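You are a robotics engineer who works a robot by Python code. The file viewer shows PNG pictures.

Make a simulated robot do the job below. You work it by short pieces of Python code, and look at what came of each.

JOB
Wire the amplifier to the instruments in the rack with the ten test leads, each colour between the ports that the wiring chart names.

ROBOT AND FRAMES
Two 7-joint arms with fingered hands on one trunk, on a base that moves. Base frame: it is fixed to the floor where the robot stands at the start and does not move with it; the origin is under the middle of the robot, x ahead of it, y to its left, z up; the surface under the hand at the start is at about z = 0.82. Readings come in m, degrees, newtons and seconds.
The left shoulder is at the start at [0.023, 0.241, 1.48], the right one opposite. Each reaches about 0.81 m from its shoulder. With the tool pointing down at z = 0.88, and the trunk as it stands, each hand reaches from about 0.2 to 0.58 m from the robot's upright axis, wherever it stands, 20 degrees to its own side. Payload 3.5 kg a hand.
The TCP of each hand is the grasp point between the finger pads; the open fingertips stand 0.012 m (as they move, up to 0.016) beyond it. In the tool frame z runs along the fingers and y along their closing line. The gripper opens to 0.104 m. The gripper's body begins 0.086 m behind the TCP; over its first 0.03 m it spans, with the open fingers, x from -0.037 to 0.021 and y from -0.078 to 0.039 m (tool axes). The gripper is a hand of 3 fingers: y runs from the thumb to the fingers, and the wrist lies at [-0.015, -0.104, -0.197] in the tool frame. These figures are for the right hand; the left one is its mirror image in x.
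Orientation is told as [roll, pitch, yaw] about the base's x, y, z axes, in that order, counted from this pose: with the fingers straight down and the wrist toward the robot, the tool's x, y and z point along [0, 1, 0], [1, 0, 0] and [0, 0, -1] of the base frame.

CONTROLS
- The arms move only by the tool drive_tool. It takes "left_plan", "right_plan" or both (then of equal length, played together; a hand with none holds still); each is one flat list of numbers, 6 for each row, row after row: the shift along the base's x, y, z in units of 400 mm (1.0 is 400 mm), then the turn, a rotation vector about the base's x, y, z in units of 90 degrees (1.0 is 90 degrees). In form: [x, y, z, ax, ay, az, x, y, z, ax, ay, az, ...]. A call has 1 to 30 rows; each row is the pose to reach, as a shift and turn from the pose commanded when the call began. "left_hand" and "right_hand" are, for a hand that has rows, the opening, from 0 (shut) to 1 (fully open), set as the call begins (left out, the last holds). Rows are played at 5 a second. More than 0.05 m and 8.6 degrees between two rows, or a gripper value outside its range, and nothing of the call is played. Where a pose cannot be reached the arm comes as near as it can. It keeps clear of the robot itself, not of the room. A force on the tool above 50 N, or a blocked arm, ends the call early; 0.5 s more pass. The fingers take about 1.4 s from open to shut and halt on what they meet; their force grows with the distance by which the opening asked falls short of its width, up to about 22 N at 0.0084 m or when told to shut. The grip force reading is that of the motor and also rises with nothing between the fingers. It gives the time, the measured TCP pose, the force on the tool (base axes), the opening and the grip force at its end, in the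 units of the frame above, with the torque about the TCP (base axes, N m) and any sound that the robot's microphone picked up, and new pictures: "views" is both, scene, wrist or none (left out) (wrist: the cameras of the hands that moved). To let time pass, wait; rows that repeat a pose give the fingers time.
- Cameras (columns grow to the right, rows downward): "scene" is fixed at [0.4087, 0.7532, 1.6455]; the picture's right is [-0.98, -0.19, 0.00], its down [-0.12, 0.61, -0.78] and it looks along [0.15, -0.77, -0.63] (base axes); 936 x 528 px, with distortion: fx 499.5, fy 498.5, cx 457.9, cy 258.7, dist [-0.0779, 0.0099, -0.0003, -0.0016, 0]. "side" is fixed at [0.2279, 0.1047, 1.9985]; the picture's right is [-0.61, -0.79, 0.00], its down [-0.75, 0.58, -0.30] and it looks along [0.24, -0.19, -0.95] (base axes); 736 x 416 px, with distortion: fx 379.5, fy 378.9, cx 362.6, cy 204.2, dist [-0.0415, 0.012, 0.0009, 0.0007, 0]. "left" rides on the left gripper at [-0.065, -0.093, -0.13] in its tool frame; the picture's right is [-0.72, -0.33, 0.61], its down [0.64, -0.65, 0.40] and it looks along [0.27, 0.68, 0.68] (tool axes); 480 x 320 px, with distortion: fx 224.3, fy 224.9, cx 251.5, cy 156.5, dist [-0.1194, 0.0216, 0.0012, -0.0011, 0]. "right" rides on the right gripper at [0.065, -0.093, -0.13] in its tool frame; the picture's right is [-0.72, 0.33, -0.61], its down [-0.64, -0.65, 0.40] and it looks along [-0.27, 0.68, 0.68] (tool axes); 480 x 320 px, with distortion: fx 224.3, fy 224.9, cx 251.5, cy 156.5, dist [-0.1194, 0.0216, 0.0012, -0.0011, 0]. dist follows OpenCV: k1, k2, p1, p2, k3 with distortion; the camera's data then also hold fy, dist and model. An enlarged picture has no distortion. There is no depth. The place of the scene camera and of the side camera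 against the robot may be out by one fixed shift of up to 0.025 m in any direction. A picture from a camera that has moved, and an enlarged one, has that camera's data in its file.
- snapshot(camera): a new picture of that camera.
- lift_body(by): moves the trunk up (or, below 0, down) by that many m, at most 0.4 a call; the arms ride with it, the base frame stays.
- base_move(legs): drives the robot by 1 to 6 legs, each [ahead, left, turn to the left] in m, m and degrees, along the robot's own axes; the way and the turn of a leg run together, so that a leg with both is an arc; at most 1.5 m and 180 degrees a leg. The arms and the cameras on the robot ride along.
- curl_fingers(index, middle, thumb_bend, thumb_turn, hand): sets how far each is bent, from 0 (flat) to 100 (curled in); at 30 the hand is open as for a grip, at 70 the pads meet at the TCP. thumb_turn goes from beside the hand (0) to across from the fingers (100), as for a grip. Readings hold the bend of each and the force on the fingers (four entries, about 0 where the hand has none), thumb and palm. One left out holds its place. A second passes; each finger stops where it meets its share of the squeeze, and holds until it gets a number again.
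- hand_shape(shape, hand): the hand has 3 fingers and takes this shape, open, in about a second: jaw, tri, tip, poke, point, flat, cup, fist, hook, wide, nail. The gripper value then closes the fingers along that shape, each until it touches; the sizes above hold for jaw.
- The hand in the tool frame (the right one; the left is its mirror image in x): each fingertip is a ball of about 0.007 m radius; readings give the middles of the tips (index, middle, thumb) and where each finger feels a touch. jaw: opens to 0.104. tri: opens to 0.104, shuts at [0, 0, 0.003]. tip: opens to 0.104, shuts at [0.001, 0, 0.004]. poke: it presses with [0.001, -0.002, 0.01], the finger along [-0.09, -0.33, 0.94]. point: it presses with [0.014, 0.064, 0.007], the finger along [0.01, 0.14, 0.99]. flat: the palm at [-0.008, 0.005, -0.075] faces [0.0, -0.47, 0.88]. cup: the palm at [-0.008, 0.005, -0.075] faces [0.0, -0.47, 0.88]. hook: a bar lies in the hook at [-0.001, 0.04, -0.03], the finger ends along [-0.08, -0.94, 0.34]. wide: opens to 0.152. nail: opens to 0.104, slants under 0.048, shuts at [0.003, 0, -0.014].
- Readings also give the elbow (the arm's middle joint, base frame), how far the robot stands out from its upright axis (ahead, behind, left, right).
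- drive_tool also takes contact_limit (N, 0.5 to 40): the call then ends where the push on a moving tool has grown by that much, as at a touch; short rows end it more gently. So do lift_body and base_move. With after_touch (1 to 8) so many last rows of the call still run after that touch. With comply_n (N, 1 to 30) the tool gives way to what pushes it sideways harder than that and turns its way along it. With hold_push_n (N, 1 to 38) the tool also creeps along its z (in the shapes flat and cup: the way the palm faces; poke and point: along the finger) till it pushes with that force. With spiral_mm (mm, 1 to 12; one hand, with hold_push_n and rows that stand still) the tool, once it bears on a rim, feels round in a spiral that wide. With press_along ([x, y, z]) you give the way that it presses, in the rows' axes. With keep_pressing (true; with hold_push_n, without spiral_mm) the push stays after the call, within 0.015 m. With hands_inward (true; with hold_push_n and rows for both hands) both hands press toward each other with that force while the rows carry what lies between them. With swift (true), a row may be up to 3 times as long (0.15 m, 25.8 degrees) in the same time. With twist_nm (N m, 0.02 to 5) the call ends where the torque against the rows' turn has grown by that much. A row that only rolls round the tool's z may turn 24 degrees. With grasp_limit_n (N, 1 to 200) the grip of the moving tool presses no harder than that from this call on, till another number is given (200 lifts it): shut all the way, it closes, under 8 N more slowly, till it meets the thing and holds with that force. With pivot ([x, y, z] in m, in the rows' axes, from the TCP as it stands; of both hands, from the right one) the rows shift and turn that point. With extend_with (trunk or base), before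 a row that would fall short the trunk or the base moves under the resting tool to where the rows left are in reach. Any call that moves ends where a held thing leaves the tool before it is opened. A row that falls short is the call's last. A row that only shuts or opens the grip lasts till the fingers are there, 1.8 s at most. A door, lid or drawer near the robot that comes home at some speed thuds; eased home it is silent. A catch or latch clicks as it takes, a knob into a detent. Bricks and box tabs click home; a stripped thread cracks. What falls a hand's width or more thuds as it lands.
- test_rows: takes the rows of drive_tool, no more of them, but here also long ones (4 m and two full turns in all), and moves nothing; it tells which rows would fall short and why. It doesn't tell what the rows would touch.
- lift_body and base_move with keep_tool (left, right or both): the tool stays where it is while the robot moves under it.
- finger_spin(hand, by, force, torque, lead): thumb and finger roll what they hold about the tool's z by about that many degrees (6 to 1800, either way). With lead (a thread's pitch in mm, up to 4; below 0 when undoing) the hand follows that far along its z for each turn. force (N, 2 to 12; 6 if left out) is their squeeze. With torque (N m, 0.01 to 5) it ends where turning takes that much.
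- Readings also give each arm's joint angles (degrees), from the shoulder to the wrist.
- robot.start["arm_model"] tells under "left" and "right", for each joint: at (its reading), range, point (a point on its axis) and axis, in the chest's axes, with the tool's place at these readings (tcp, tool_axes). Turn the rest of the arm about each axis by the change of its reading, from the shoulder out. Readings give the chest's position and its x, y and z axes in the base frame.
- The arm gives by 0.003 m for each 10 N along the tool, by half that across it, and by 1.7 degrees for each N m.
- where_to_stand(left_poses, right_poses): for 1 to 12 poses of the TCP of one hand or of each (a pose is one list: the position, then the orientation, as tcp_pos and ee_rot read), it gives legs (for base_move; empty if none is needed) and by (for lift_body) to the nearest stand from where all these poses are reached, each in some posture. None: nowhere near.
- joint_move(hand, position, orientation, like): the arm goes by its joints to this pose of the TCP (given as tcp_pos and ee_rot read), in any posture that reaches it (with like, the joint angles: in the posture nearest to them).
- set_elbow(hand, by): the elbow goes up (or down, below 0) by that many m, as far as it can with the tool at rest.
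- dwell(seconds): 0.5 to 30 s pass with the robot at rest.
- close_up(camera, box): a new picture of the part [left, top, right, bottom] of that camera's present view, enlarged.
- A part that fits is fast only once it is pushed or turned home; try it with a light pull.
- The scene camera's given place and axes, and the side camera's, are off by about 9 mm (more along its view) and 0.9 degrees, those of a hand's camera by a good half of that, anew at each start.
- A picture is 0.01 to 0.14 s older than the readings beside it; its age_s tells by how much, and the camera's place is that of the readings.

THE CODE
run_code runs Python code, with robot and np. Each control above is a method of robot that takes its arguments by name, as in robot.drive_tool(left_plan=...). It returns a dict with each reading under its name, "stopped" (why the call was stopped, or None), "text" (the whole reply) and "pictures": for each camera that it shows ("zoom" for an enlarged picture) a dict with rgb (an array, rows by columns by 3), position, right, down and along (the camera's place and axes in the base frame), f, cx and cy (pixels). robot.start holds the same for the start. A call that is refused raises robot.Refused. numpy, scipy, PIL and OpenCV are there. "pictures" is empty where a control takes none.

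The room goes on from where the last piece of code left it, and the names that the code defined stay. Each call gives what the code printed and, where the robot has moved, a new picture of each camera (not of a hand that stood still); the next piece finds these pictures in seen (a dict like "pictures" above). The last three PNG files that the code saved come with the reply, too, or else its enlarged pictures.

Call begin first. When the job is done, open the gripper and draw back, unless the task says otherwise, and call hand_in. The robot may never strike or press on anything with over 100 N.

Request:
begin()

```text
The code runs in /workdir/runs/start0.
t: 0.0
left_tcp_pos: [0.3875, 0.1337, 1.2172]
left_ee_rot: [0.0, 0.0, 0.1]
left_force: [0.0, 0.2, 0.2]
left_ft_torque: [0.01, 0.0, 0.0]
left_opening: 0.1037
left_finger_force: 0.0
left_shape: jaw
left_bend: [30.0, 30.0, 30.0, 97.0]
left_finger forces: [0.0, 0.1, 0.1, 0.0, 0.0, 0.0]
left_fingertips: [[-0.0064, 0.0579, 0.0028], [0.0105, 0.0589, 0.0042], [0.0, -0.0593, 0.0017]]
left_joint angles: [16.7, 2.6, -22.9, 133.4, -6.1, -113.1, 19.9]
left_elbow: [0.1321, 0.2419, 1.1964]
right_tcp_pos: [0.443, -0.2456, 1.2326]
right_ee_rot: [0.1, 0.0, 0.0]
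right_force: [0.5, 0.0, 0.8]
right_ft_torque: [0.0, 0.03, 0.01]
right_opening: 0.1035
right_finger_force: 0.0
right_shape: jaw
right_bend: [30.0, 30.0, 30.0, 97.0]
right_finger forces: [0.0, 0.1, 0.1, 0.1, 0.0, 0.1]
right_fingertips: [[0.0055, 0.0583, 0.0028], [-0.0111, 0.0588, 0.0033], [0.0002, -0.0591, 0.0021]]
right_joint angles: [23.2, 19.2, -7.4, 124.7, 17.3, -106.7, 17.5]
right_elbow: [0.159, -0.3363, 1.2285]
trunk travel left (down, up): [-0.574, 0.18]
robot x, y, heading: [-0.0014, 0.0013, 0.2]
stands out: [0.519, 0.24, 0.308, 0.399]
chest position: [0.0031, 0.0005, 1.4798]
chest axes: [[1.0, 0.0, -0.0083], [0.0, 1.0, 0.0], [0.0083, 0.0, 1.0]]
at 0 s; pictures: scene, right, left, side
```

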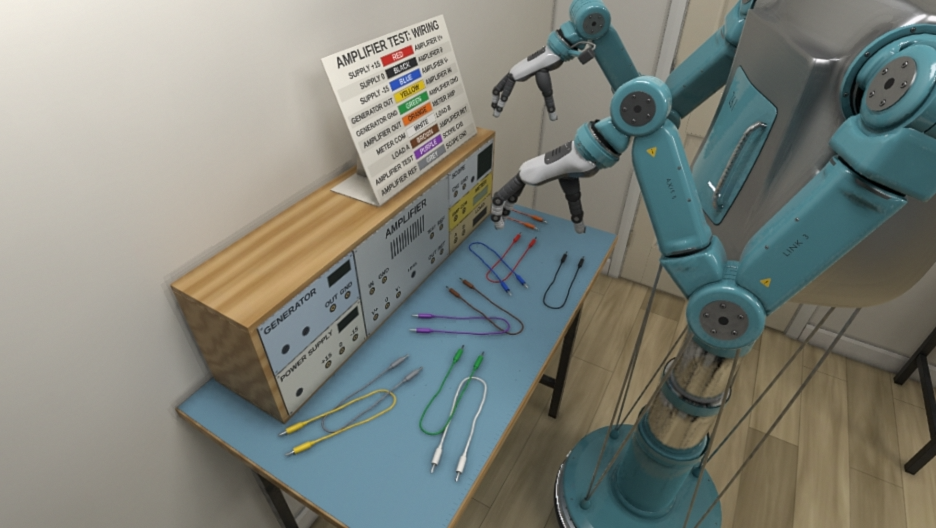

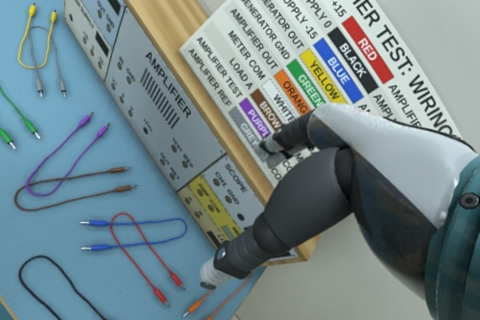

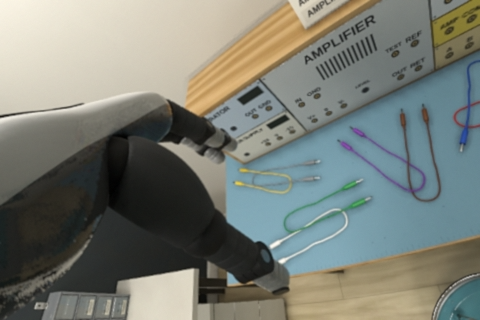

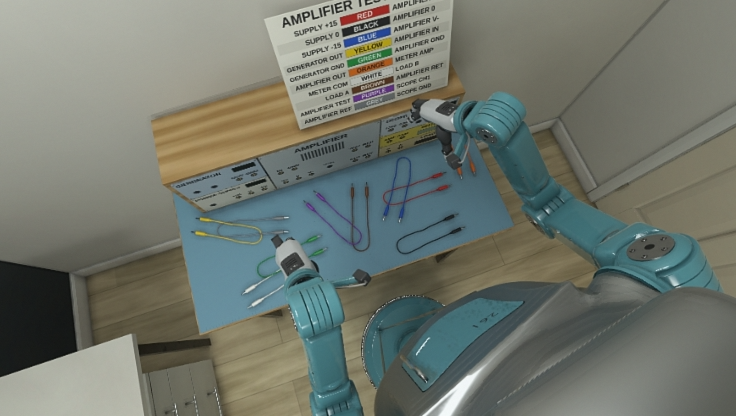

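```python
import time
from PIL import Image
print(robot.start.keys())
print(robot.start['arm_model'])
for k,v in robot.start['pictures'].items():
    print(k,{a:b for a,b in v.items() if a!='rgb'})
r=robot.close_up(camera='scene',box=[310,10,490,210]); Image.fromarray(r['pictures']['zoom']['rgb']).save('a.png')
print(r['text'])
print({a:b for a,b in r['pictures']['zoom'].items() if a!='rgb'})
r=robot.close_up(camera='side',box=[260,0,470,130]); Image.fromarray(r['pictures']['zoom']['rgb']).save('b.png')
r=robot.close_up(camera='scene',box=[240,130,520,430]); Image.fromarray(r['pictures']['zoom']['rgb']).save('c.png')
```

```text
dict_keys(['stopped', 'text', 't', 'left_tcp_pos', 'left_ee_rot', 'left_force', 'left_ft_torque', 'left_opening', 'left_finger_force', 'left_shape', 'left_bend', 'left_finger forces', 'left_fingertips', 'left_joint angles', 'left_elbow', 'right_tcp_pos', 'right_ee_rot', 'right_force', 'right_ft_torque', 'right_opening', 'right_finger_force', 'right_shape', 'right_bend', 'right_finger forces', 'right_fingertips', 'right_joint angles', 'right_elbow', 'trunk travel left (down, up)', 'robot x, y, heading', 'stands out', 'chest position', 'chest axes', 'pictures', 'arm_model'])
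{'left': {'at': [16.72, 2.65, -22.86, 133.4, -6.1, -113.1, 19.94], 'range': [[-66.0, 170.0], [-23.0, 147.0], [-147.0, 147.0], [2.0, 144.0], [-164.0, 164.0], [-115.0, 115.0], [-172.0, 172.0]], 'point': [[0.02, 0.1735, 0.0], [0.02, 0.2405, 0.0], [0.046, 0.2447, -0.0866], [0.1322, 0.2433, -0.2814], [0.1956, 0.2087, -0.2219], [0.2803, 0.1493, -0.0633], [0.3137, 0.1493, -0.107]], 'axis': [[0.0, -1.0, 0.0], [0.9577, 0.0, 0.2877], [-0.2874, -0.0462, 0.9567], [-0.3598, -0.9205, -0.1525], [-0.4475, 0.3136, -0.8375], [-0.2707, -0.9401, -0.2074], [-0.6084, 0.0001, 0.7936]], 'slides': [False, False, False, False, False, False, False], 'tcp': [0.3864, 0.1342, -0.2597], 'tool_axes': [[0.0001, 1.0, -0.0001], [1.0, -0.0001, 0.0083], [0.0083, -0.0001, -1.0]]}, 'right': {'at': [23.21, 19.23, -7.4, 124.73, 17.3, -106.67, 17.47], 'range': [[-66.0, 170.0], [-23.0, 147.0], [-147.0, 147.0], [2.0, 144.0], [-164.0, 164.0], [-115.0, 115.0], [-172.0, 172.0]], 'point': [[0.02, -0.1735, 0.0], [0.02, -0.2405, 0.0], [0.0537, -0.2703, -0.0785], [0.1589, -0.3364, -0.2516], [0.2319, -0.3165, -0.1965], [0.3362, -0.2621, -0.0482], [0.3697, -0.2621, -0.0919]], 'axis': [[0.0, -1.0, 0.0], [-0.9191, 0.0, -0.3941], [0.3721, -0.3294, -0.8678], [-0.0104, -0.9363, 0.351], [0.5508, 0.2876, 0.7835], [0.2383, -0.9539, 0.1826], [0.6083, 0.0, -0.7937]], 'slides': [False, False, False, False, False, False, False], 'tcp': [0.4423, -0.247, -0.2446], 'tool_axes': [[0.0, 1.0, 0.0], [1.0, 0.0, 0.0082], [0.0082, 0.0, -1.0]]}}
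scene {'position': array([0.4087, 0.7532, 1.6455]), 'right': array([-0.981 , -0.1939,  0.    ]), 'down': array([-0.1213,  0.6138, -0.7801]), 'along': array([ 0.1512, -0.7653, -0.6256]), 'f': 499.5, 'cx': 457.9, 'cy': 258.7, 'fy': 498.5, 'dist': array([-0.0779,  0.0099, -0.0003, -0.0016,  0.    ]), 'model': 'radial', 'age_s': 0.071}
right {'position': array([ 0.3494, -0.1827,  1.3595]), 'right': array([ 0.3257, -0.7197,  0.6132]), 'down': array([-0.6529, -0.6403, -0.4045]), 'along': array([ 0.6838, -0.2685, -0.6785]), 'f': 224.3, 'cx': 251.5, 'cy': 156.5, 'fy': 224.9, 'dist': array([-0.1194,  0.0216,  0.0012, -0.0011,  0.    ]), 'model': 'radial', 'age_s': 0.044}
left {'position': array([0.294 , 0.0707, 1.347 ]), 'right': array([-0.3279, -0.7185, -0.6135]), 'down': array([-0.6533,  0.6415, -0.4022]), 'along': array([ 0.6825,  0.2689, -0.6797]), 'f': 224.3, 'cx': 251.5, 'cy': 156.5, 'fy': 224.9, 'dist': array([-0.1194,  0.0216,  0.0012, -0.0011,  0.    ]), 'model': 'radial', 'age_s': 0.033}
side {'position': array([0.2279, 0.1047, 1.9985]), 'right': array([-0.6106, -0.7919,  0.    ]), 'down': array([-0.7544,  0.5816, -0.3044]), 'along': array([ 0.2411, -0.1859, -0.9525]), 'f': 379.5, 'cx': 362.6, 'cy': 204.2, 'fy': 378.9, 'dist': array([-0.0415,  0.012 ,  0.0009,  0.0007,  0.    ]), 'model': 'radial', 'age_s': 0.097}
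2.54 times; it has an f, cx and cy of its own
{'position': array([0.4087, 0.7532, 1.6455]), 'right': array([-0.981 , -0.1939,  0.    ]), 'down': array([-0.1213,  0.6138, -0.7801]), 'along': array([ 0.1512, -0.7653, -0.6256]), 'f': 1270.6, 'cx': 618.6, 'cy': 650.0, 'age_s': 0.071}
at 0 s; pictures: a.png, b.png, c.png
```

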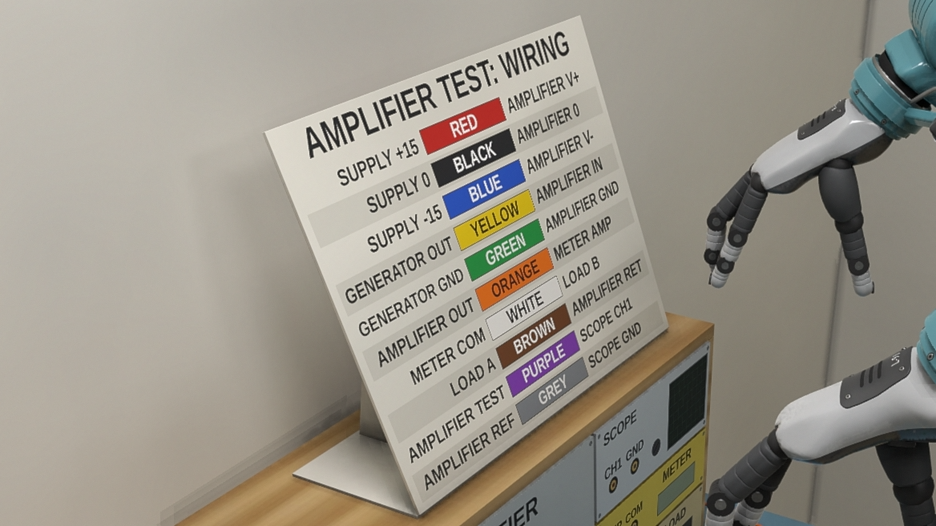

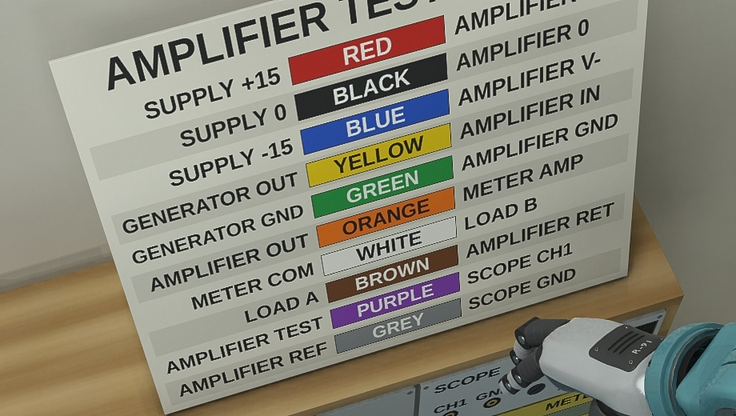

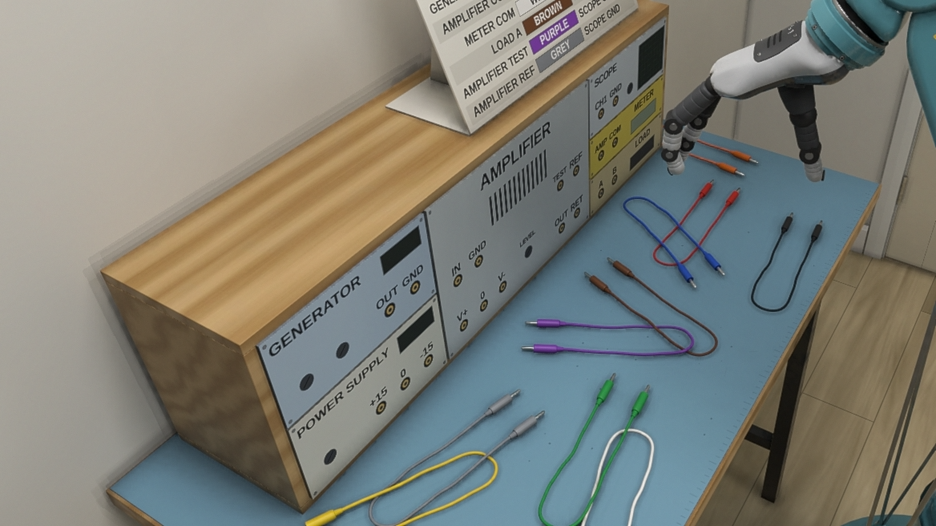

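```python
def zoom(cam,box,name=None):
    r=robot.close_up(camera=cam,box=[float(b) for b in box]); p=r['pictures']['zoom']
    if name: Image.fromarray(p['rgb']).save(name)
    return p
z1=zoom('scene',[250,250,410,400],'a.png')
z2=zoom('scene',[340,190,500,340],'b.png')
z3=zoom('scene',[420,130,560,260],'c.png')
```

```text
at 0 s; pictures: a.png, b.png, c.png
```

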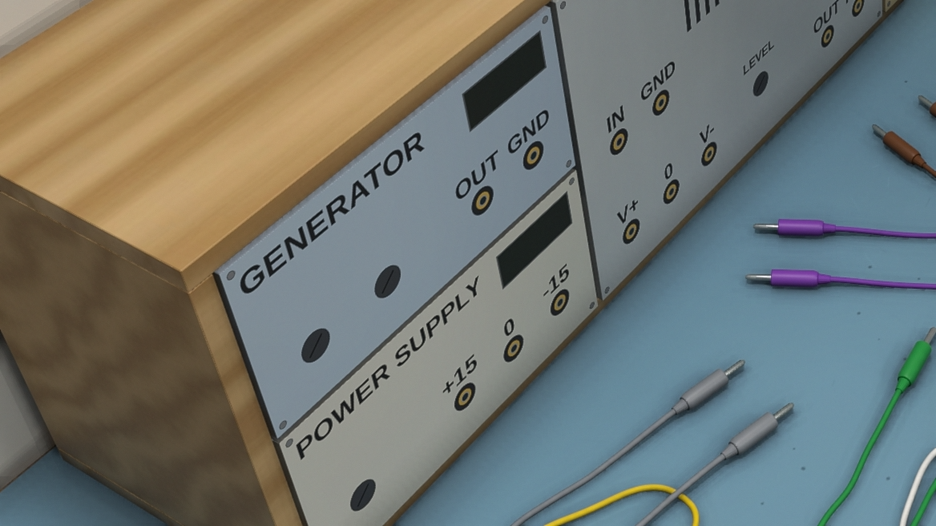

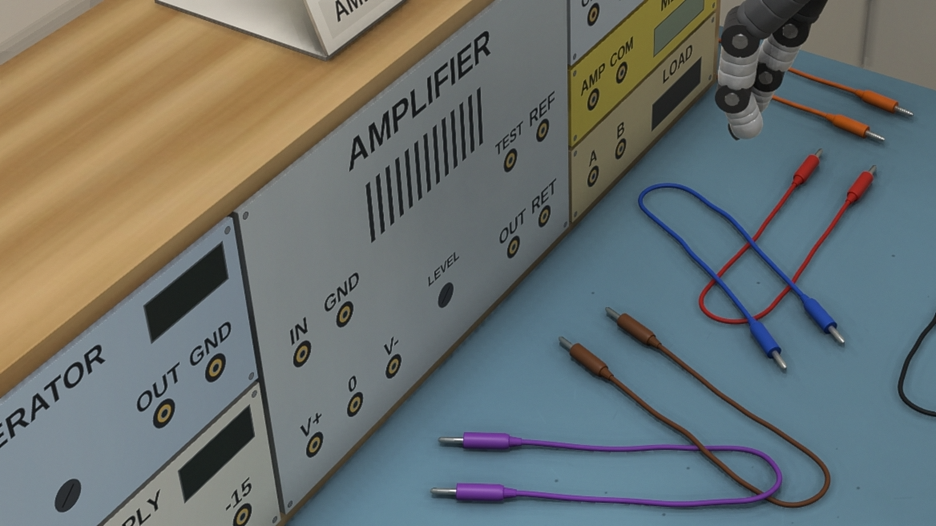

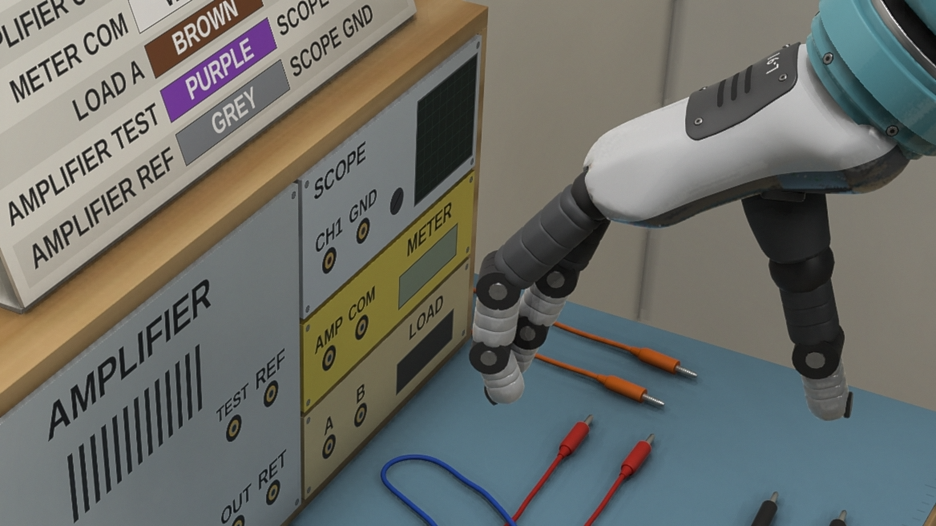

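```python
z4=zoom('side',[170,190,350,320],'a.png')
z5=zoom('side',[290,160,410,260],'b.png')
z6=zoom('side',[370,130,520,270],'c.png')
```

```text
at 0 s; pictures: a.png, b.png, c.png
```

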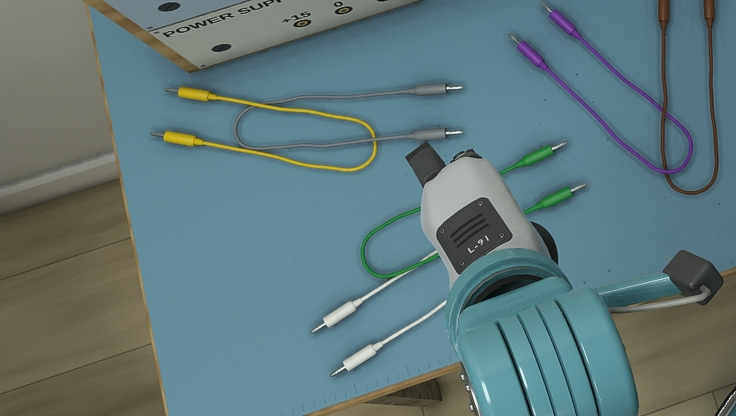

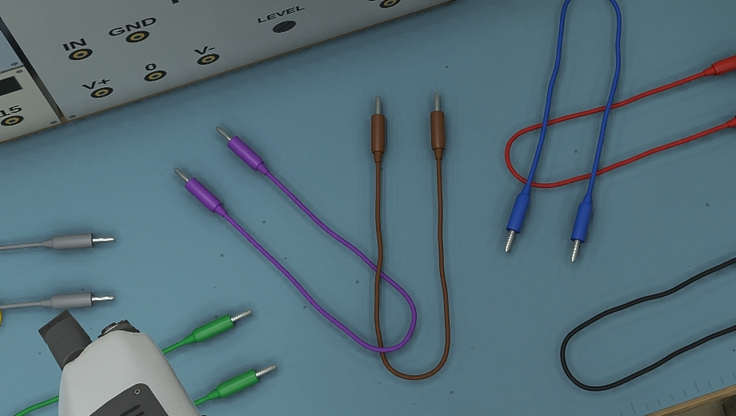

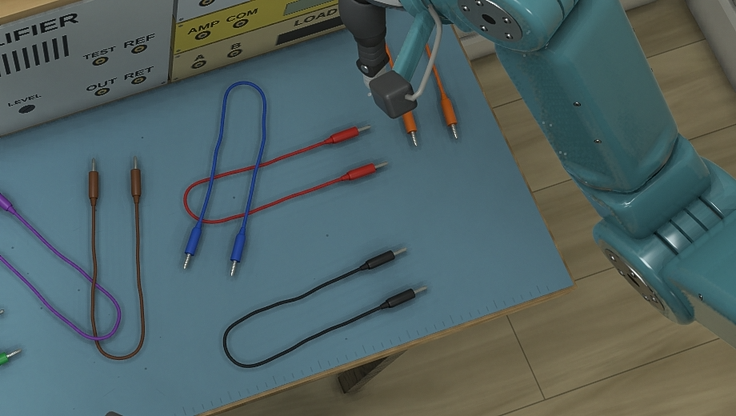

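```python
import cv2, pickle, os
from scipy.spatial.transform import Rotation as Rot
from scipy.optimize import least_squares
np.set_printoptions(precision=4,suppress=True,linewidth=160)
def camR(p):
    R=np.array([p['right'],p['down'],p['along']],float).T
    U,_,Vt=np.linalg.svd(R); return U@Vt
def norm_px(p,uv):
    uv=np.array(uv,float).reshape(-1,2)
    fy=p.get('fy',p['f'])
    if 'dist' in p and p['dist'] is not None:
        K=np.array([[p['f'],0,p['cx']],[0,fy,p['cy']],[0,0,1]])
        return cv2.undistortPointsIter(uv.reshape(-1,1,2),K,np.array(p['dist'],float),None,None,(cv2.TERM_CRITERIA_COUNT|cv2.TERM_CRITERIA_EPS,50,1e-9)).reshape(-1,2)
    return np.c_[(uv[:,0]-p['cx'])/p['f'],(uv[:,1]-p['cy'])/fy]
def ray(p,uv):
    n=norm_px(p,uv)[0]; d=camR(p)@np.array([n[0],n[1],1.]); return np.array(p['position'],float),d/np.linalg.norm(d)
def onplane(p,uv,n,c):
    o,d=ray(p,uv); n=np.array(n,float); return o+d*(c-n@o)/(n@d)
def onz(p,uv,z): return onplane(p,uv,[0,0,1],z)
def tri(obs):
    A=np.zeros((3,3));b=np.zeros(3);rs=[ray(p,uv) for p,uv in obs]
    for o,d in rs:
        M=np.eye(3)-np.outer(d,d);A+=M;b+=M@o
    X=np.linalg.solve(A,b)
    return X,[float(np.linalg.norm(np.cross(X-o,d))) for o,d in rs]
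def proj(p,X):
    X=np.array(X,float).reshape(-1,3); Y=(X-p['position'])@camR(p); x=Y[:,0]/Y[:,2];y=Y[:,1]/Y[:,2]
    if 'dist' in p and p['dist'] is not None:
        k1,k2,p1,p2,k3=p['dist'];r2=x*x+y*y;s=1+k1*r2+k2*r2*r2+k3*r2**3
        x,y=x*s+2*p1*x*y+p2*(r2+2*x*x),y*s+p1*(r2+2*y*y)+2*p2*x*y
    return np.c_[x*p['f']+p['cx'],y*p.get('fy',p['f'])+p['cy']]
for n,o in {'+15':[(z1,(464,397)),(z4,(303,22))],'S0':[(z1,(513,348)),(z4,(343,10))],'-15':[(z1,(559,302)),(z5,(12,120))],
 'V+':[(z2,(314,444)),(z5,(102,92))],'A0':[(z2,(355,404)),(z5,(155,75))],'V-':[(z2,(393,366)),(z5,(208,59))],'IN':[(z2,(302,354)),(z5,(80,54))],'GND':[(z2,(344,314)),(z5,(137,36))],
 'TEST':[(z2,(510,160)),(z6,(100,62))],'REF':[(z2,(542,130)),(z6,(139,49))],'OUT':[(z2,(513,247)),(z6,(102,91))],'RET':[(z2,(544,215)),(z6,(139,79))],
 'AMP':[(z2,(593,99)),(z6,(203,35))],'COM':[(z2,(621,72)),(z6,(240,23))],'A':[(z2,(593,176)),(z6,(199,64))],'B':[(z2,(620,148)),(z6,(235,53))],
 'purple tip1':[(z2,(440,441)),(z5,(217,127))],'purple tip2':[(z2,(432,492)),(z5,(176,168))],'purple front1':[(z2,(464,440)),(z5,(231,140))],'purple back1':[(z2,(508,441)),(z5,(260,166))],
 'blue tip':[(z2,(785,371)),(z5,(507,253))],'orange tip':[(z2,(884,140)),(z6,(415,147))]}.items():
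    print(n,*tri(o))
S=robot.start['pictures']
for n,uv in {'tblNL':(200,333),'tblNR':(512,226),'rackFL':(205,211),'rackTL':(165,182),'rackBL':(151,117)}.items(): print(n,onz(S['side'],uv,0.82))
print(tri([(S['scene'],(249,329)),(S['side'],(165,182))]))
print(tri([(S['scene'],(172,285)),(S['side'],(151,117))]))
print(tri([(S['scene'],(380,205)),(S['side'],(301,129))]))
print(tri([(S['scene'],(321,57)),(S['side'],(264,19))]))
print(tri([(S['scene'],(495,131)),(S['side'],(465,92))]))
```

```text
+15 [0.7801 0.1799 0.8643] [0.004918266630102609, 0.004918266630102381]
S0 [0.7656 0.1412 0.8659] [0.004802257937120228, 0.004802257937120062]
-15 [0.7525 0.1    0.8639] [0.004872978794583047, 0.004872978794582962]
V+ [0.7302 0.0321 0.8619] [0.00475984193572021, 0.00475984193572051]
A0 [ 0.7167 -0.0085  0.8609] [0.004298574274735324, 0.004298574274735419]
V- [ 0.7032 -0.0491  0.8596] [0.004480365424766106, 0.0044803654247659065]
IN [0.7296 0.0332 0.9398] [0.00403825920931909, 0.004038259209319237]
GND [ 0.7166 -0.0078  0.9386] [0.004074726964896131, 0.004074726964896205]
TEST [ 0.6554 -0.1908  0.9337] [0.004225652651517569, 0.004225652651517387]
REF [ 0.6425 -0.233   0.932 ] [0.0038421122276245134, 0.0038421122276245494]
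OUT [ 0.6567 -0.1928  0.8546] [0.003836432433079614, 0.0038364324330794333]
RET [ 0.6432 -0.2348  0.8539] [0.003783883747826324, 0.0037838837478264653]
AMP [ 0.6199 -0.3031  0.9151] [0.003630998763825707, 0.0036309987638258752]
COM [ 0.6065 -0.3439  0.9147] [0.0033736051936903333, 0.0033736051936904283]
A [ 0.6201 -0.3036  0.8432] [0.003747123750905007, 0.0037471237509048095]
B [ 0.6064 -0.3453  0.8422] [0.004069108828729768, 0.004069108828729649]
purple tip1 [ 0.6675 -0.0266  0.819 ] [0.004200744344831316, 0.004200744344831257]
purple tip2 [0.6598 0.019  0.8191] [0.004784081733942685, 0.004784081733942649]
purple front1 [ 0.6514 -0.0289  0.8207] [0.004423557770184028, 0.0044235577701838506]
purple back1 [ 0.6216 -0.0347  0.8191] [0.005762099135350619, 0.005762099135350461]
blue tip [ 0.4488 -0.1472  0.8107] [0.006428732466977615, 0.006428732466977614]
orange tip [ 0.4012 -0.4472  0.8069] [0.005178738259698786, 0.0051787382596987066]
tblNL [0.5029 0.5032 0.82  ]
tblNR [ 0.1743 -0.4611  0.82  ]
rackFL [0.8222 0.2966 0.82  ]
rackTL [0.9944 0.3529 0.82  ]
rackBL [1.2488 0.2739 0.82  ]
(array([0.8269, 0.2983, 1.0812]), [0.001999264589796773, 0.001999264589796824])
(array([1.0139, 0.2349, 1.0872]), [0.002643556336248302, 0.002643556336247969])
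(array([ 0.7332, -0.0721,  1.0864]), [0.0029826194624058572, 0.0029826194624060593])
(array([ 0.8297, -0.1014,  1.3759]), [0.0005023027044193083, 0.0005023027044192831])
(array([ 0.5539, -0.5145,  1.0705]), [0.0024703907993750196, 0.002470390799374861])
at 0 s; pictures: none, as the robot has not moved
```

```python
R0=np.array([[0,1,0],[1,0,0],[0,0,-1.]]).T
def rpy2R(e): return Rot.from_euler('xyz',e,degrees=True).as_matrix()@R0
def R2rpy(R): return Rot.from_matrix(R@R0.T).as_euler('xyz',degrees=True)
ST=dict(robot.start)
def upd(r):
    for k,v in r.items():
        if k not in('pictures',): ST[k]=v
    return r
def pose(h): return np.array(ST[h+'_tcp_pos'],float),rpy2R(ST[h+'_ee_rot'])
def setopen(h,o,n=1,**kw):
    return upd(robot.drive_tool(**{h+'_plan':[0.]*6*n,h+'_hand':float(o)},**kw))
def zoomat(cam,X,half,name=None,base=None):
    p=base or S[cam]; c=proj(p,X)[0]; H,W=p['rgb'].shape[:2]
    return zoom(cam,[max(0,c[0]-half*W/H),max(0,c[1]-half),min(W,c[0]+half*W/H),min(H,c[1]+half)],name)
ims=[]
for sh in ['nail','tip','tri']:
    r=upd(robot.hand_shape(shape=sh,hand='left'))
    if sh=='nail': print(r['text'])
    for o in (0.4,0.25,0.1):
        r=setopen('left',o)
        print(sh,o,r['left_opening'],r['left_bend'],r['left_fingertips'])
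        if o in(0.25,0.1):
            p=zoomat('scene',pose('left')[0]+[0,0,0.02],44); ims.append(p['rgb'][:,200:736])
Image.fromarray(np.vstack([np.hstack(ims[0::2]),np.hstack(ims[1::2])])).save('a.png')
```

```text
t: 0.9
left_tcp_pos: [0.3875, 0.1336, 1.2172]
left_ee_rot: [0.0, 0.0, 0.1]
left_force: [0.3, 0.3, -0.5]
left_ft_torque: [-0.07, 0.01, -0.01]
left_opening: 0.1027
left_finger_force: 0.0
left_shape: nail
left_bend: [31.0, 90.0, 30.0, 97.0]
left_finger forces: [0.0, 0.1, 0.1, 0.0, 0.0, 0.0]
left_fingertips: [[-0.0016, 0.058, 0.0028], [0.009, -0.0026, -0.0424], [0.0, -0.0593, 0.0017]]
left_joint angles: [16.7, 2.6, -22.9, 133.4, -6.1, -113.1, 19.9]
left_elbow: [0.1321, 0.2419, 1.1964]
right_tcp_pos: [0.443, -0.2456, 1.2326]
right_ee_rot: [0.1, 0.0, 0.0]
right_force: [0.0, 0.3, -0.9]
right_ft_torque: [0.0, 0.03, 0.02]
right_opening: 0.1035
right_finger_force: 0.1
right_shape: jaw
right_bend: [30.0, 30.0, 30.0, 97.0]
right_finger forces: [0.0, 0.1, 0.1, 0.1, 0.0, 0.1]
right_fingertips: [[0.0055, 0.0583, 0.0028], [-0.0111, 0.0588, 0.0033], [0.0002, -0.0591, 0.0021]]
right_joint angles: [23.2, 19.2, -7.4, 124.7, 17.3, -106.7, 17.5]
right_elbow: [0.159, -0.3363, 1.2285]
trunk travel left (down, up): [-0.574, 0.18]
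robot x, y, heading: [-0.0014, 0.0013, 0.2]
stands out: [0.519, 0.24, 0.308, 0.399]
chest position: [0.0031, 0.0005, 1.4798]
chest axes: [[1.0, 0.0, -0.0083], [0.0, 1.0, 0.0], [0.0083, 0.0, 1.0]]
nail 0.4 0.0416 [64.0, 93.0, 41.0, 100.0] [[-0.0008, 0.029, -0.0138], [0.0085, -0.0024, -0.0473], [-0.0012, -0.0288, -0.0144]]
nail 0.25 0.0264 [71.0, 93.0, 50.0, 100.0] [[-0.0012, 0.0188, -0.014], [0.0097, -0.004, -0.0472], [-0.0029, -0.0212, -0.0149]]
nail 0.1 0.0103 [74.0, 93.0, 50.0, 100.0] [[-0.0031, 0.0113, -0.0143], [0.0093, -0.0044, -0.0481], [-0.0027, -0.0127, -0.0165]]
tip 0.4 0.0397 [53.0, 93.0, 55.0, 100.0] [[0.0001, 0.0284, 0.0041], [0.0089, -0.0041, -0.0472], [0.0, -0.0292, 0.0026]]
tip 0.25 0.0247 [61.0, 94.0, 62.0, 100.0] [[-0.0006, 0.0191, 0.0038], [0.0092, -0.0035, -0.0487], [-0.0005, -0.0193, 0.0016]]
tip 0.1 0.0087 [65.0, 93.0, 67.0, 100.0] [[-0.0006, 0.0127, 0.0044], [0.0092, -0.0041, -0.047], [-0.0003, -0.0129, 0.0029]]
tri 0.4 0.042 [54.0, 54.0, 54.0, 100.0] [[-0.0086, 0.0274, 0.004], [0.0092, 0.0287, 0.0044], [0.0006, -0.0303, 0.0027]]
tri 0.25 0.0261 [60.0, 60.0, 60.0, 100.0] [[-0.0085, 0.019, 0.0044], [0.0085, 0.0201, 0.0047], [-0.0004, -0.0204, 0.0032]]
tri 0.1 0.0103 [70.0, 69.0, 66.0, 100.0] [[-0.0078, 0.0091, 0.0031], [0.0097, 0.0107, 0.0029], [-0.0001, -0.0092, 0.0017]]
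at 16 s; pictures: scene, left, side, a.png
```

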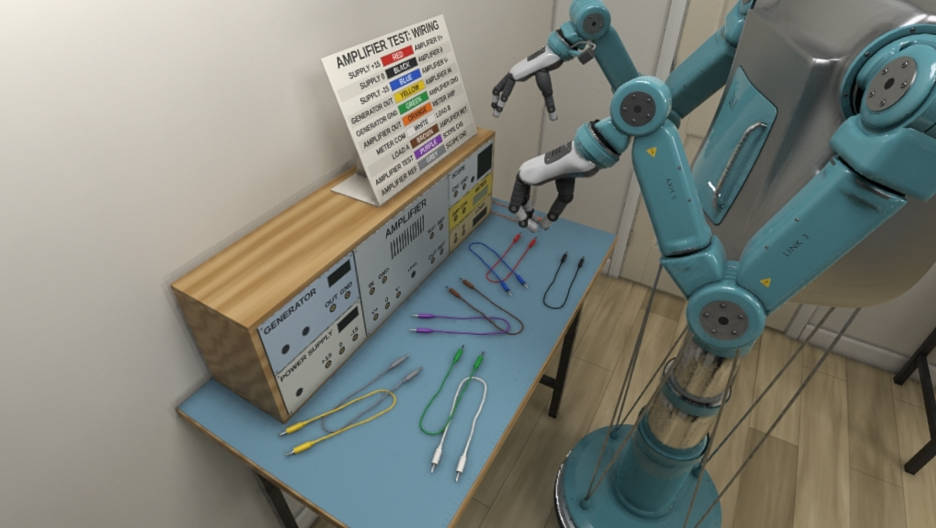

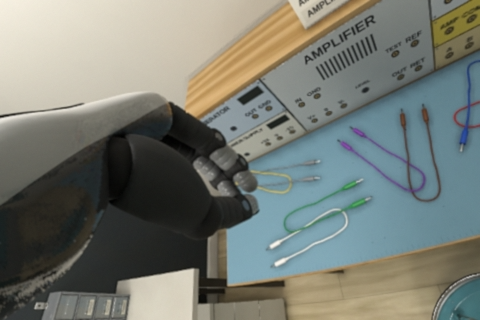

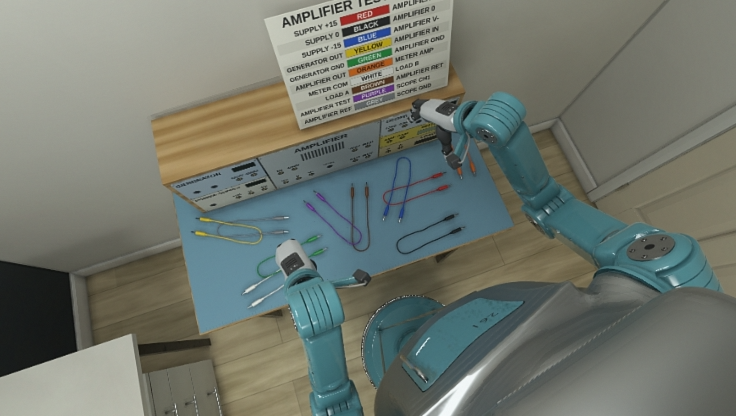

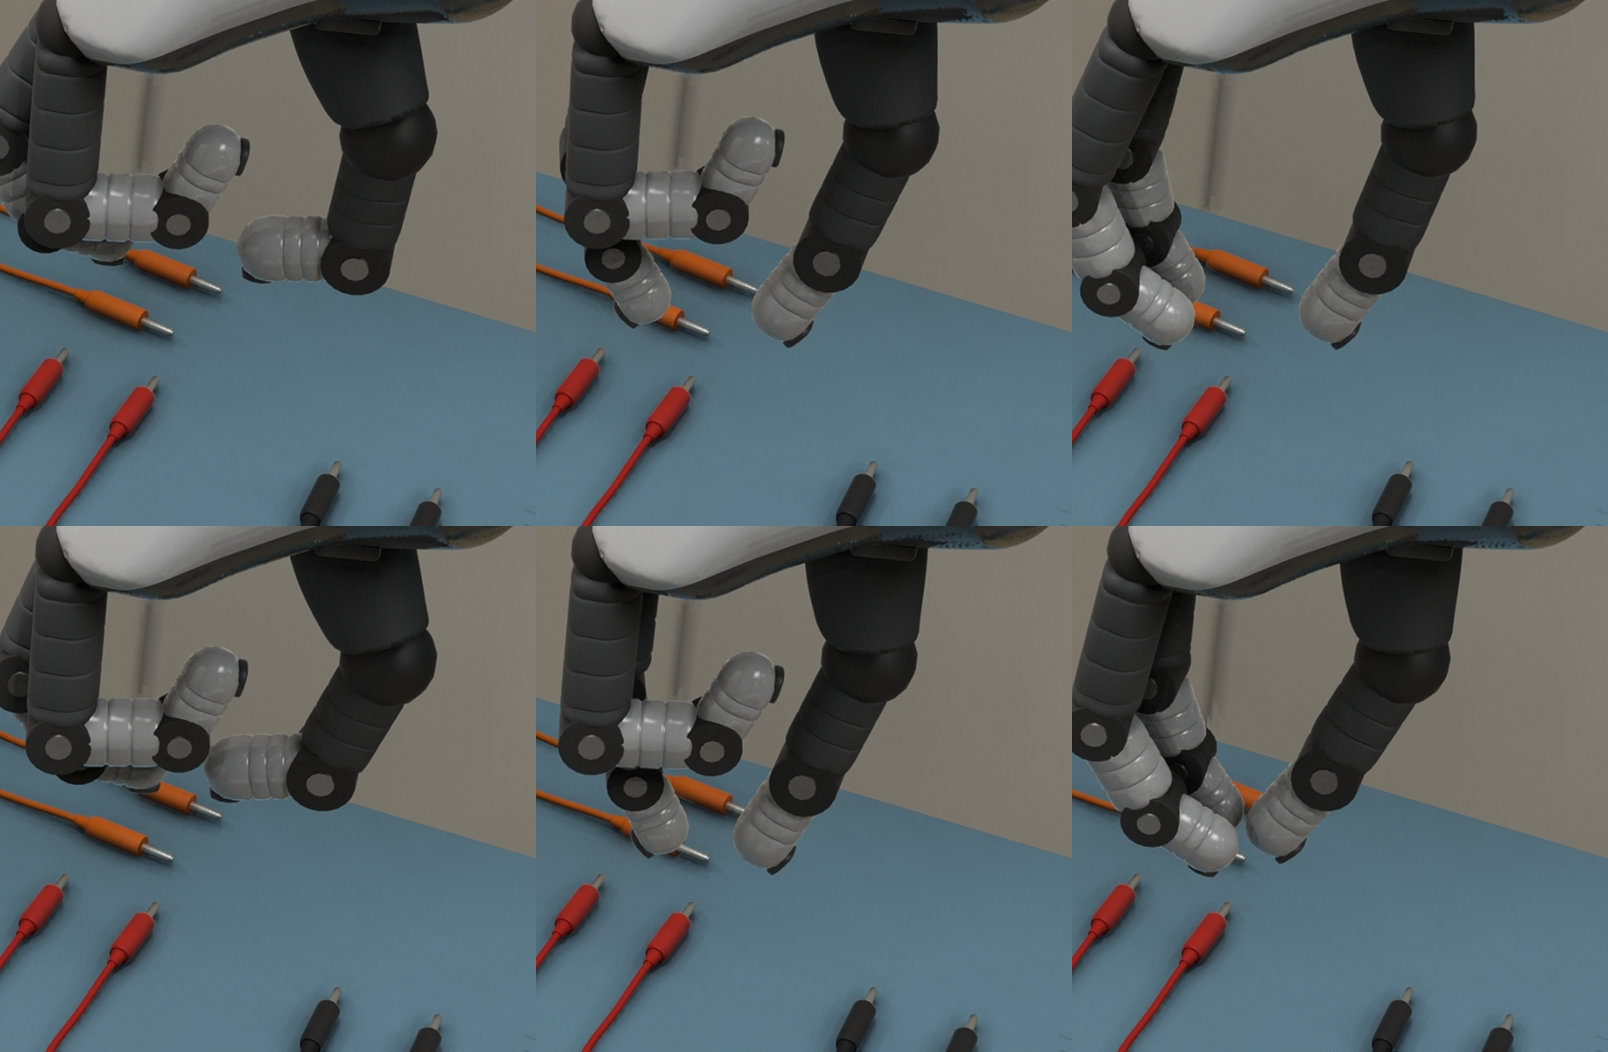

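```python
AM=robot.start['arm_model']
def rodr(a,t):
    K=np.array([[0,-a[2],a[1]],[a[2],0,-a[0]],[-a[1],a[0],0]]); return np.eye(3)+np.sin(t)*K+(1-np.cos(t))*K@K
MOD={}
for h in AM:
    m=AM[h]; ax=np.array(m['axis'],float); ax/=np.linalg.norm(ax,axis=1)[:,None]
    U,_,Vt=np.linalg.svd(np.array(m['tool_axes']).T)
    MOD[h]=dict(q0=np.array(m['at']),rng=np.array(m['range']),pt=np.array(m['point']),ax=ax,tcp=np.array(m['tcp']),R=U@Vt)
def fk(h,q):
    m=MOD[h];R=np.eye(3);t=np.zeros(3);pts=[];axs=[]
    for i in range(7):
        pts.append(R@m['pt'][i]+t);axs.append(R@m['ax'][i])
        Ri=rodr(m['ax'][i],np.radians(q[i]-m['q0'][i])); ti=m['pt'][i]-Ri@m['pt'][i]
        t=R@ti+t;R=R@Ri
    return R@m['tcp']+t,R@m['R'],np.array(pts),np.array(axs)
def chest(): 
    U,_,Vt=np.linalg.svd(np.array(ST['chest axes']).T); return np.array(ST['chest position']),U@Vt
def ik(h,p,R,q,ch=None,it=60,marg=4,center=0.0):
    cp,cR=ch or chest(); p=cR.T@(np.array(p)-cp);R=cR.T@R; m=MOD[h];q=np.array(q,float)
    lo=m['rng'][:,0]+marg;hi=m['rng'][:,1]-marg;mid=(lo+hi)/2;half=(hi-lo)/2
    for k in range(it):
        P,Q,pts,axs=fk(h,q); e=np.r_[p-P,0.3*Rot.from_matrix(R@Q.T).as_rotvec()]
        if np.linalg.norm(e)<2e-4 and (center==0 or k>25): break
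        J=np.vstack([np.cross(axs,P-pts).T,0.3*axs.T]); free=np.ones(7)
        for _ in range(3):
            Jf=J*free; Jp=Jf.T@np.linalg.inv(Jf@Jf.T+1e-4*np.eye(6)); dq=Jp@e
            if center and k<it-10: dq=dq+(np.eye(7)-Jp@Jf)@(-center*((q-mid)/half)**3*free)
            bad=((q<=lo+1e-6)&(dq<0))|((q>=hi-1e-6)&(dq>0))
            if not (bad&(free>0)).any():break
            free[bad]=0
        dq=np.degrees(dq); dq*=min(1,20/(np.abs(dq).max()+1e-9)); q=np.clip(q+dq,lo,hi)
    P,Q,pts,axs=fk(h,q); e=np.r_[p-P,0.3*Rot.from_matrix(R@Q.T).as_rotvec()]
    return q,float(np.linalg.norm(e)),pts@cR.T+cp
HD=np.radians(-18.3); Uv=np.array([np.cos(HD),np.sin(HD),0]);Vv=np.array([-np.sin(HD),np.cos(HD),0]);Zv=np.array([0,0,1.])
def W(u,v,z): return u*Uv+v*Vv+z*Zv
def T(X): X=np.array(X); return np.stack([X@Uv,X@Vv,X@Zv],-1)
def gripR(h,ang,tilt,flip=False,roll=0):
    # plug tip direction at table angle ang (deg, 0 = into the panel); fingers lean toward the tip by tilt
    t=np.cos(np.radians(ang))*Uv+np.sin(np.radians(ang))*Vv; th=np.radians(tilt)
    z=-Zv*np.cos(th)+t*np.sin(th); y=np.cross(Zv,t)*(1 if h=='right' else -1)*(-1 if flip else 1)
    R=np.c_[np.cross(y,z),y,z]
    return rodr(t,np.radians(roll))@R
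def chest_at(u,v,z,hd=0): return W(u,v,z),Rot.from_euler('z',HD+np.radians(hd)).as_matrix()
for zc in(1.48,1.35,1.25):
  for tilt in (0,25):
    print('chest z',zc,'tilt',tilt)
    for dv in (-0.3,-0.2,-0.1,0,0.1,0.2):
        q,e,pts=ik('right',W(0.665,dv,0.86),gripR('right',0,tilt),[30,30,0,80,0,-40,0],chest_at(0.03,0,zc),center=0.3)
        print('  ',dv,q.round(0),round(e,3),T(pts[3]).round(2),T(pts[5]).round(2))
```

```text
chest z 1.48 tilt 0
   -0.3 [  52.   11.  -46.    6.   89.  -69. -120.] 0.204 [ 0.3  -0.28  1.31] [ 0.51 -0.33  1.14]
   -0.2 [  44.   12.  -52.   28.   88.  -61. -102.] 0.193 [ 0.27 -0.28  1.28] [ 0.5  -0.25  1.13]
   -0.1 [ 43.   4. -55.  26.  86. -58. -96.] 0.209 [ 0.27 -0.24  1.27] [ 0.49 -0.17  1.11]
   0 [  47.  -12.  -57.    6.   90.  -53. -101.] 0.23 [ 0.27 -0.16  1.29] [ 0.47 -0.1   1.11]
   0.1 [ 44. -19. -62.   6.  89. -48. -94.] 0.271 [ 0.25 -0.12  1.29] [ 0.44 -0.03  1.1 ]
   0.2 [ 41. -19. -71.   6.  92. -44. -86.] 0.323 [ 0.24 -0.12  1.28] [ 0.41 -0.03  1.08]
chest z 1.48 tilt 25
   -0.3 [  60.   21. -128.   26.   15.   40.   26.] 0.138 [ 0.29 -0.33  1.32] [ 0.5  -0.35  1.13]
   -0.2 [  61.   12. -132.   26.   18.   34.   30.] 0.126 [ 0.3  -0.28  1.32] [ 0.51 -0.27  1.13]
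   -0.1 [  64.    1. -140.   26.   25.   27.   35.] 0.137 [ 0.31 -0.23  1.33] [ 0.52 -0.17  1.15]
   0 [ 39.   1. -78.  29. -61.  24.  64.] 0.189 [ 0.25 -0.22  1.25] [ 0.43 -0.11  1.07]
   0.1 [  71.  -13. -137.   26.   40.   20.   48.] 0.265 [ 0.32 -0.15  1.37] [ 0.52 -0.03  1.23]
   0.2 [ 49. -19. -93.  16. 107. -11. -91.] 0.185 [ 0.26 -0.12  1.3 ] [0.44 0.02 1.14]
chest z 1.35 tilt 0
   -0.3 [  53.   22.  -42.   30.   82.  -74. -102.] 0.123 [ 0.29 -0.34  1.2 ] [ 0.56 -0.36  1.1 ]
   -0.2 [ 55.  13. -47.  27.  82. -72. -96.] 0.121 [ 0.3  -0.29  1.19] [ 0.57 -0.28  1.09]
   -0.1 [ 54.   5. -51.  26.  80. -67. -89.] 0.125 [ 0.31 -0.24  1.19] [ 0.56 -0.19  1.08]
   0 [ 59. -10. -52.   9.  83. -59. -92.] 0.132 [ 0.31 -0.16  1.21] [ 0.55 -0.1   1.08]
   0.1 [ 57. -19. -56.   6.  79. -54. -85.] 0.176 [ 0.29 -0.12  1.21] [ 0.51 -0.03  1.07]
   0.2 [ 55. -19. -63.   6.  77. -50. -74.] 0.243 [ 0.28 -0.12  1.2 ] [ 0.5  -0.03  1.05]
chest z 1.35 tilt 25
   -0.3 [  49.   20.  -37.   26.   90.  -60. -125.] 0.08 [ 0.28 -0.33  1.18] [ 0.54 -0.37  1.06]
   -0.2 [  57.    6.  -37.    6.   90.  -53. -131.] 0.059 [ 0.32 -0.25  1.2 ] [ 0.55 -0.28  1.05]
   -0.1 [  56.   -3.  -44.    6.   91.  -46. -124.] 0.061 [ 0.31 -0.2   1.2 ] [ 0.54 -0.19  1.05]
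   0 [ 50.  -4. -60.  26.  86. -38. -98.] 0.094 [ 0.29 -0.19  1.17] [ 0.52 -0.09  1.04]
   0.1 [ 49. -10. -73.  26.  87. -31. -86.] 0.143 [ 0.28 -0.16  1.16] [ 0.48 -0.02  1.03]
   0.2 [ 52. -13. -88.  26.  89. -23. -71.] 0.162 [ 0.28 -0.14  1.17] [0.46 0.01 1.03]
chest z 1.25 tilt 0
   -0.3 [  63.   20.  -34.   26.   73.  -85. -100.] 0.089 [ 0.32 -0.33  1.14] [ 0.59 -0.37  1.09]
   -0.2 [ 63.  14. -44.  27.  79. -80. -91.] 0.082 [ 0.32 -0.29  1.13] [ 0.6  -0.29  1.08]
   -0.1 [ 63.   5. -47.  26.  77. -75. -84.] 0.083 [ 0.33 -0.24  1.13] [ 0.6  -0.2   1.07]
   0 [ 62.  -4. -50.  26.  75. -69. -77.] 0.1 [ 0.32 -0.2   1.13] [ 0.58 -0.11  1.06]
   0.1 [ 66. -18. -51.   9.  77. -60. -79.] 0.117 [ 0.31 -0.12  1.15] [ 0.56 -0.02  1.06]
   0.2 [ 66. -19. -56.  11.  78. -50. -71.] 0.152 [ 0.31 -0.12  1.15] [ 0.55 -0.01  1.06]
chest z 1.25 tilt 25
   -0.3 [  58.   21.  -29.   26.   79.  -69. -119.] 0.029 [ 0.31 -0.34  1.12] [ 0.57 -0.39  1.05]
   -0.2 [  64.    9.  -24.   13.   71.  -62. -119.] 0.003 [ 0.33 -0.27  1.14] [ 0.59 -0.3   1.05]
   -0.1 [  65.   -1.  -32.   11.   73.  -54. -111.] 0.001 [ 0.33 -0.22  1.14] [ 0.59 -0.2   1.05]
   0 [ 60.  -4. -51.  26.  75. -47. -91.] 0.026 [ 0.32 -0.2   1.12] [ 0.57 -0.1   1.04]
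   0.1 [ 60. -11. -67.  26.  79. -40. -78.] 0.071 [ 0.31 -0.16  1.12] [ 0.54 -0.02  1.03]
   0.2 [ 69. -19. -99.  20. 107. -25. -71.] 0.086 [ 0.31 -0.12  1.15] [0.52 0.04 1.05]
at 16 s; pictures: none, as the robot has not moved
```

```python
p=zoom('scene',[480,150,936,528],'a.png')
def draw(p,pts,name,col=(255,0,0),r=3):
    im=p['rgb'].copy()
    for c in proj(p,pts): cv2.circle(im,(int(round(c[0])),int(round(c[1]))),r,col,1)
    Image.fromarray(im).save(name)
pts=[]
for z,rr in ((0.05,0.24),(0.8,0.1),(0.8,0.15),(1.1,0.15)):
    for a in np.arange(0,360,10): pts.append([rr*np.cos(np.radians(a)),rr*np.sin(np.radians(a)),z])
draw(p,pts,'a.png',r=2)
for v in (0.4,0.2,-0.13):
    for h in('left','right'):
        r=robot.where_to_stand(**{h+'_poses':[list(W(0.665,v,0.86))+list(R2rpy(gripR(h,0,25))),list(W(0.55,v,0.86))+list(R2rpy(gripR(h,0,25)))]}); print(v,h,r['text'])
```

```text
0.4 left legs: [[0.225, 0.0, 0.0]]
by: -0.3
0.4 right legs: [[0.15, 0.15, 0.0]]
by: -0.4
0.2 left legs: [[0.15, -0.075, 0.0]]
by: -0.3
0.2 right legs: [[0.15, 0.075, 0.0]]
by: -0.2
-0.13 left legs: [[0.075, -0.075, 0.0], [0.0, 0.0, -15.0]]
by: -0.4
-0.13 right legs: []
by: -0.3
at 16 s; pictures: scene, side, a.png
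```

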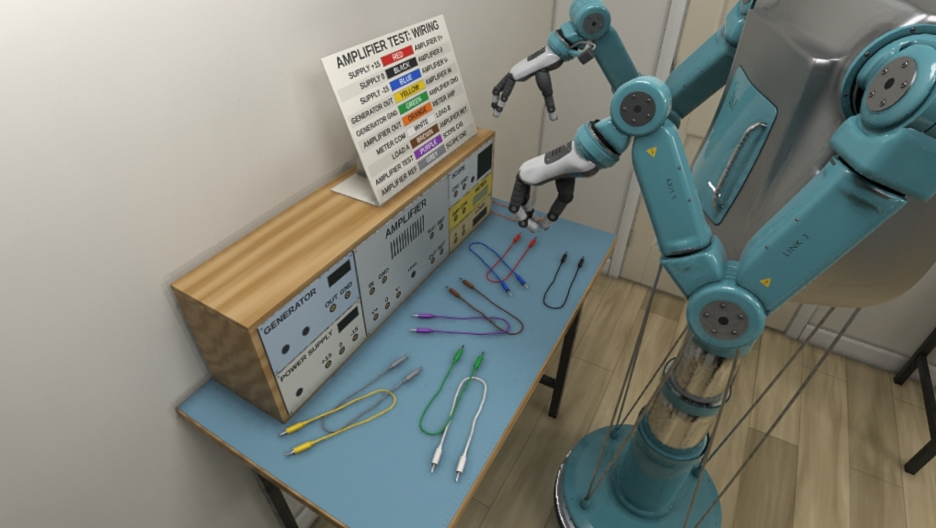

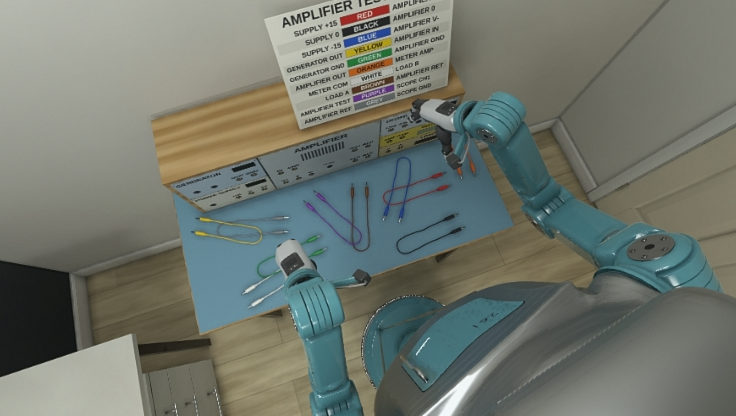

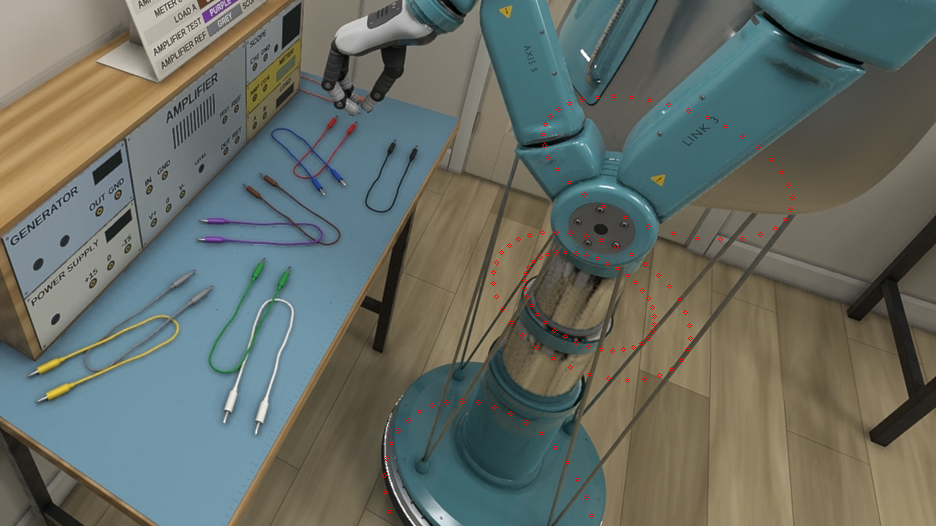

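```python
def basepose():
    x,y,hd=ST['robot x, y, heading']; t=T([x,y,0]); return np.array([t[0],t[1],hd-np.degrees(HD)])
def base_to(u,v,hd=0,**kw):
    b=basepose(); a=np.radians(b[2]); d=np.array([u-b[0],v-b[1]])
    legs=[]
    if abs(hd-b[2])>1.0: legs.append([0.,0.,float(hd-b[2])]); a=np.radians(hd)
    if np.linalg.norm(d)>0.004: legs.append([float(d[0]*np.cos(a)+d[1]*np.sin(a)),float(-d[0]*np.sin(a)+d[1]*np.cos(a)),0.])
    if legs:
        r=upd(robot.base_move(legs=legs,**kw)); print('base',basepose().round(3),r['stopped']); return r
r=base_to(0.09,0.14,0); print(r['text'])
```

```text
base [0.092 0.14  0.1  ] None
t: 18.8
left_tcp_pos: [0.54, 0.1075, 1.2168]
left_ee_rot: [0.0, 0.0, -18.3]
left_force: [0.3, 0.0, -0.8]
left_ft_torque: [0.04, -0.01, 0.0]
left_opening: 0.0106
left_finger_force: 0.1
left_shape: tri
left_bend: [66.0, 66.0, 67.0, 100.0]
left_finger forces: [0.0, 0.0, 0.0, 0.0, 0.1, 0.0]
left_fingertips: [[-0.008, 0.0121, 0.0042], [0.0096, 0.0111, 0.0035], [-0.0003, -0.0128, 0.0031]]
left_joint angles: [16.7, 2.6, -22.9, 133.4, -6.1, -113.1, 19.9]
left_elbow: [0.3343, 0.2893, 1.1967]
right_tcp_pos: [0.4733, -0.2719, 1.2315]
right_ee_rot: [0.0, 0.0, -18.4]
right_force: [0.5, 0.5, 0.1]
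right_ft_torque: [0.02, -0.01, 0.0]
right_opening: 0.1035
right_finger_force: 0.0
right_shape: jaw
right_bend: [30.0, 30.0, 30.0, 97.0]
right_finger forces: [0.1, 0.0, 0.1, 0.1, 0.0, 0.0]
right_fingertips: [[0.0055, 0.0583, 0.0028], [-0.0111, 0.0588, 0.0033], [0.0002, -0.0591, 0.0021]]
right_joint angles: [23.2, 19.2, -7.4, 124.7, 17.3, -106.7, 17.5]
right_elbow: [0.1734, -0.2686, 1.227]
trunk travel left (down, up): [-0.574, 0.18]
robot x, y, heading: [0.1312, 0.1036, -18.2]
stands out: [0.519, 0.24, 0.307, 0.4]
chest position: [0.133, 0.1014, 1.4796]
chest axes: [[0.9494, -0.3141, -0.008], [0.3141, 0.9494, 0.0007], [0.0074, -0.0032, 1.0]]
at 19 s; pictures: scene, right, left, side
```

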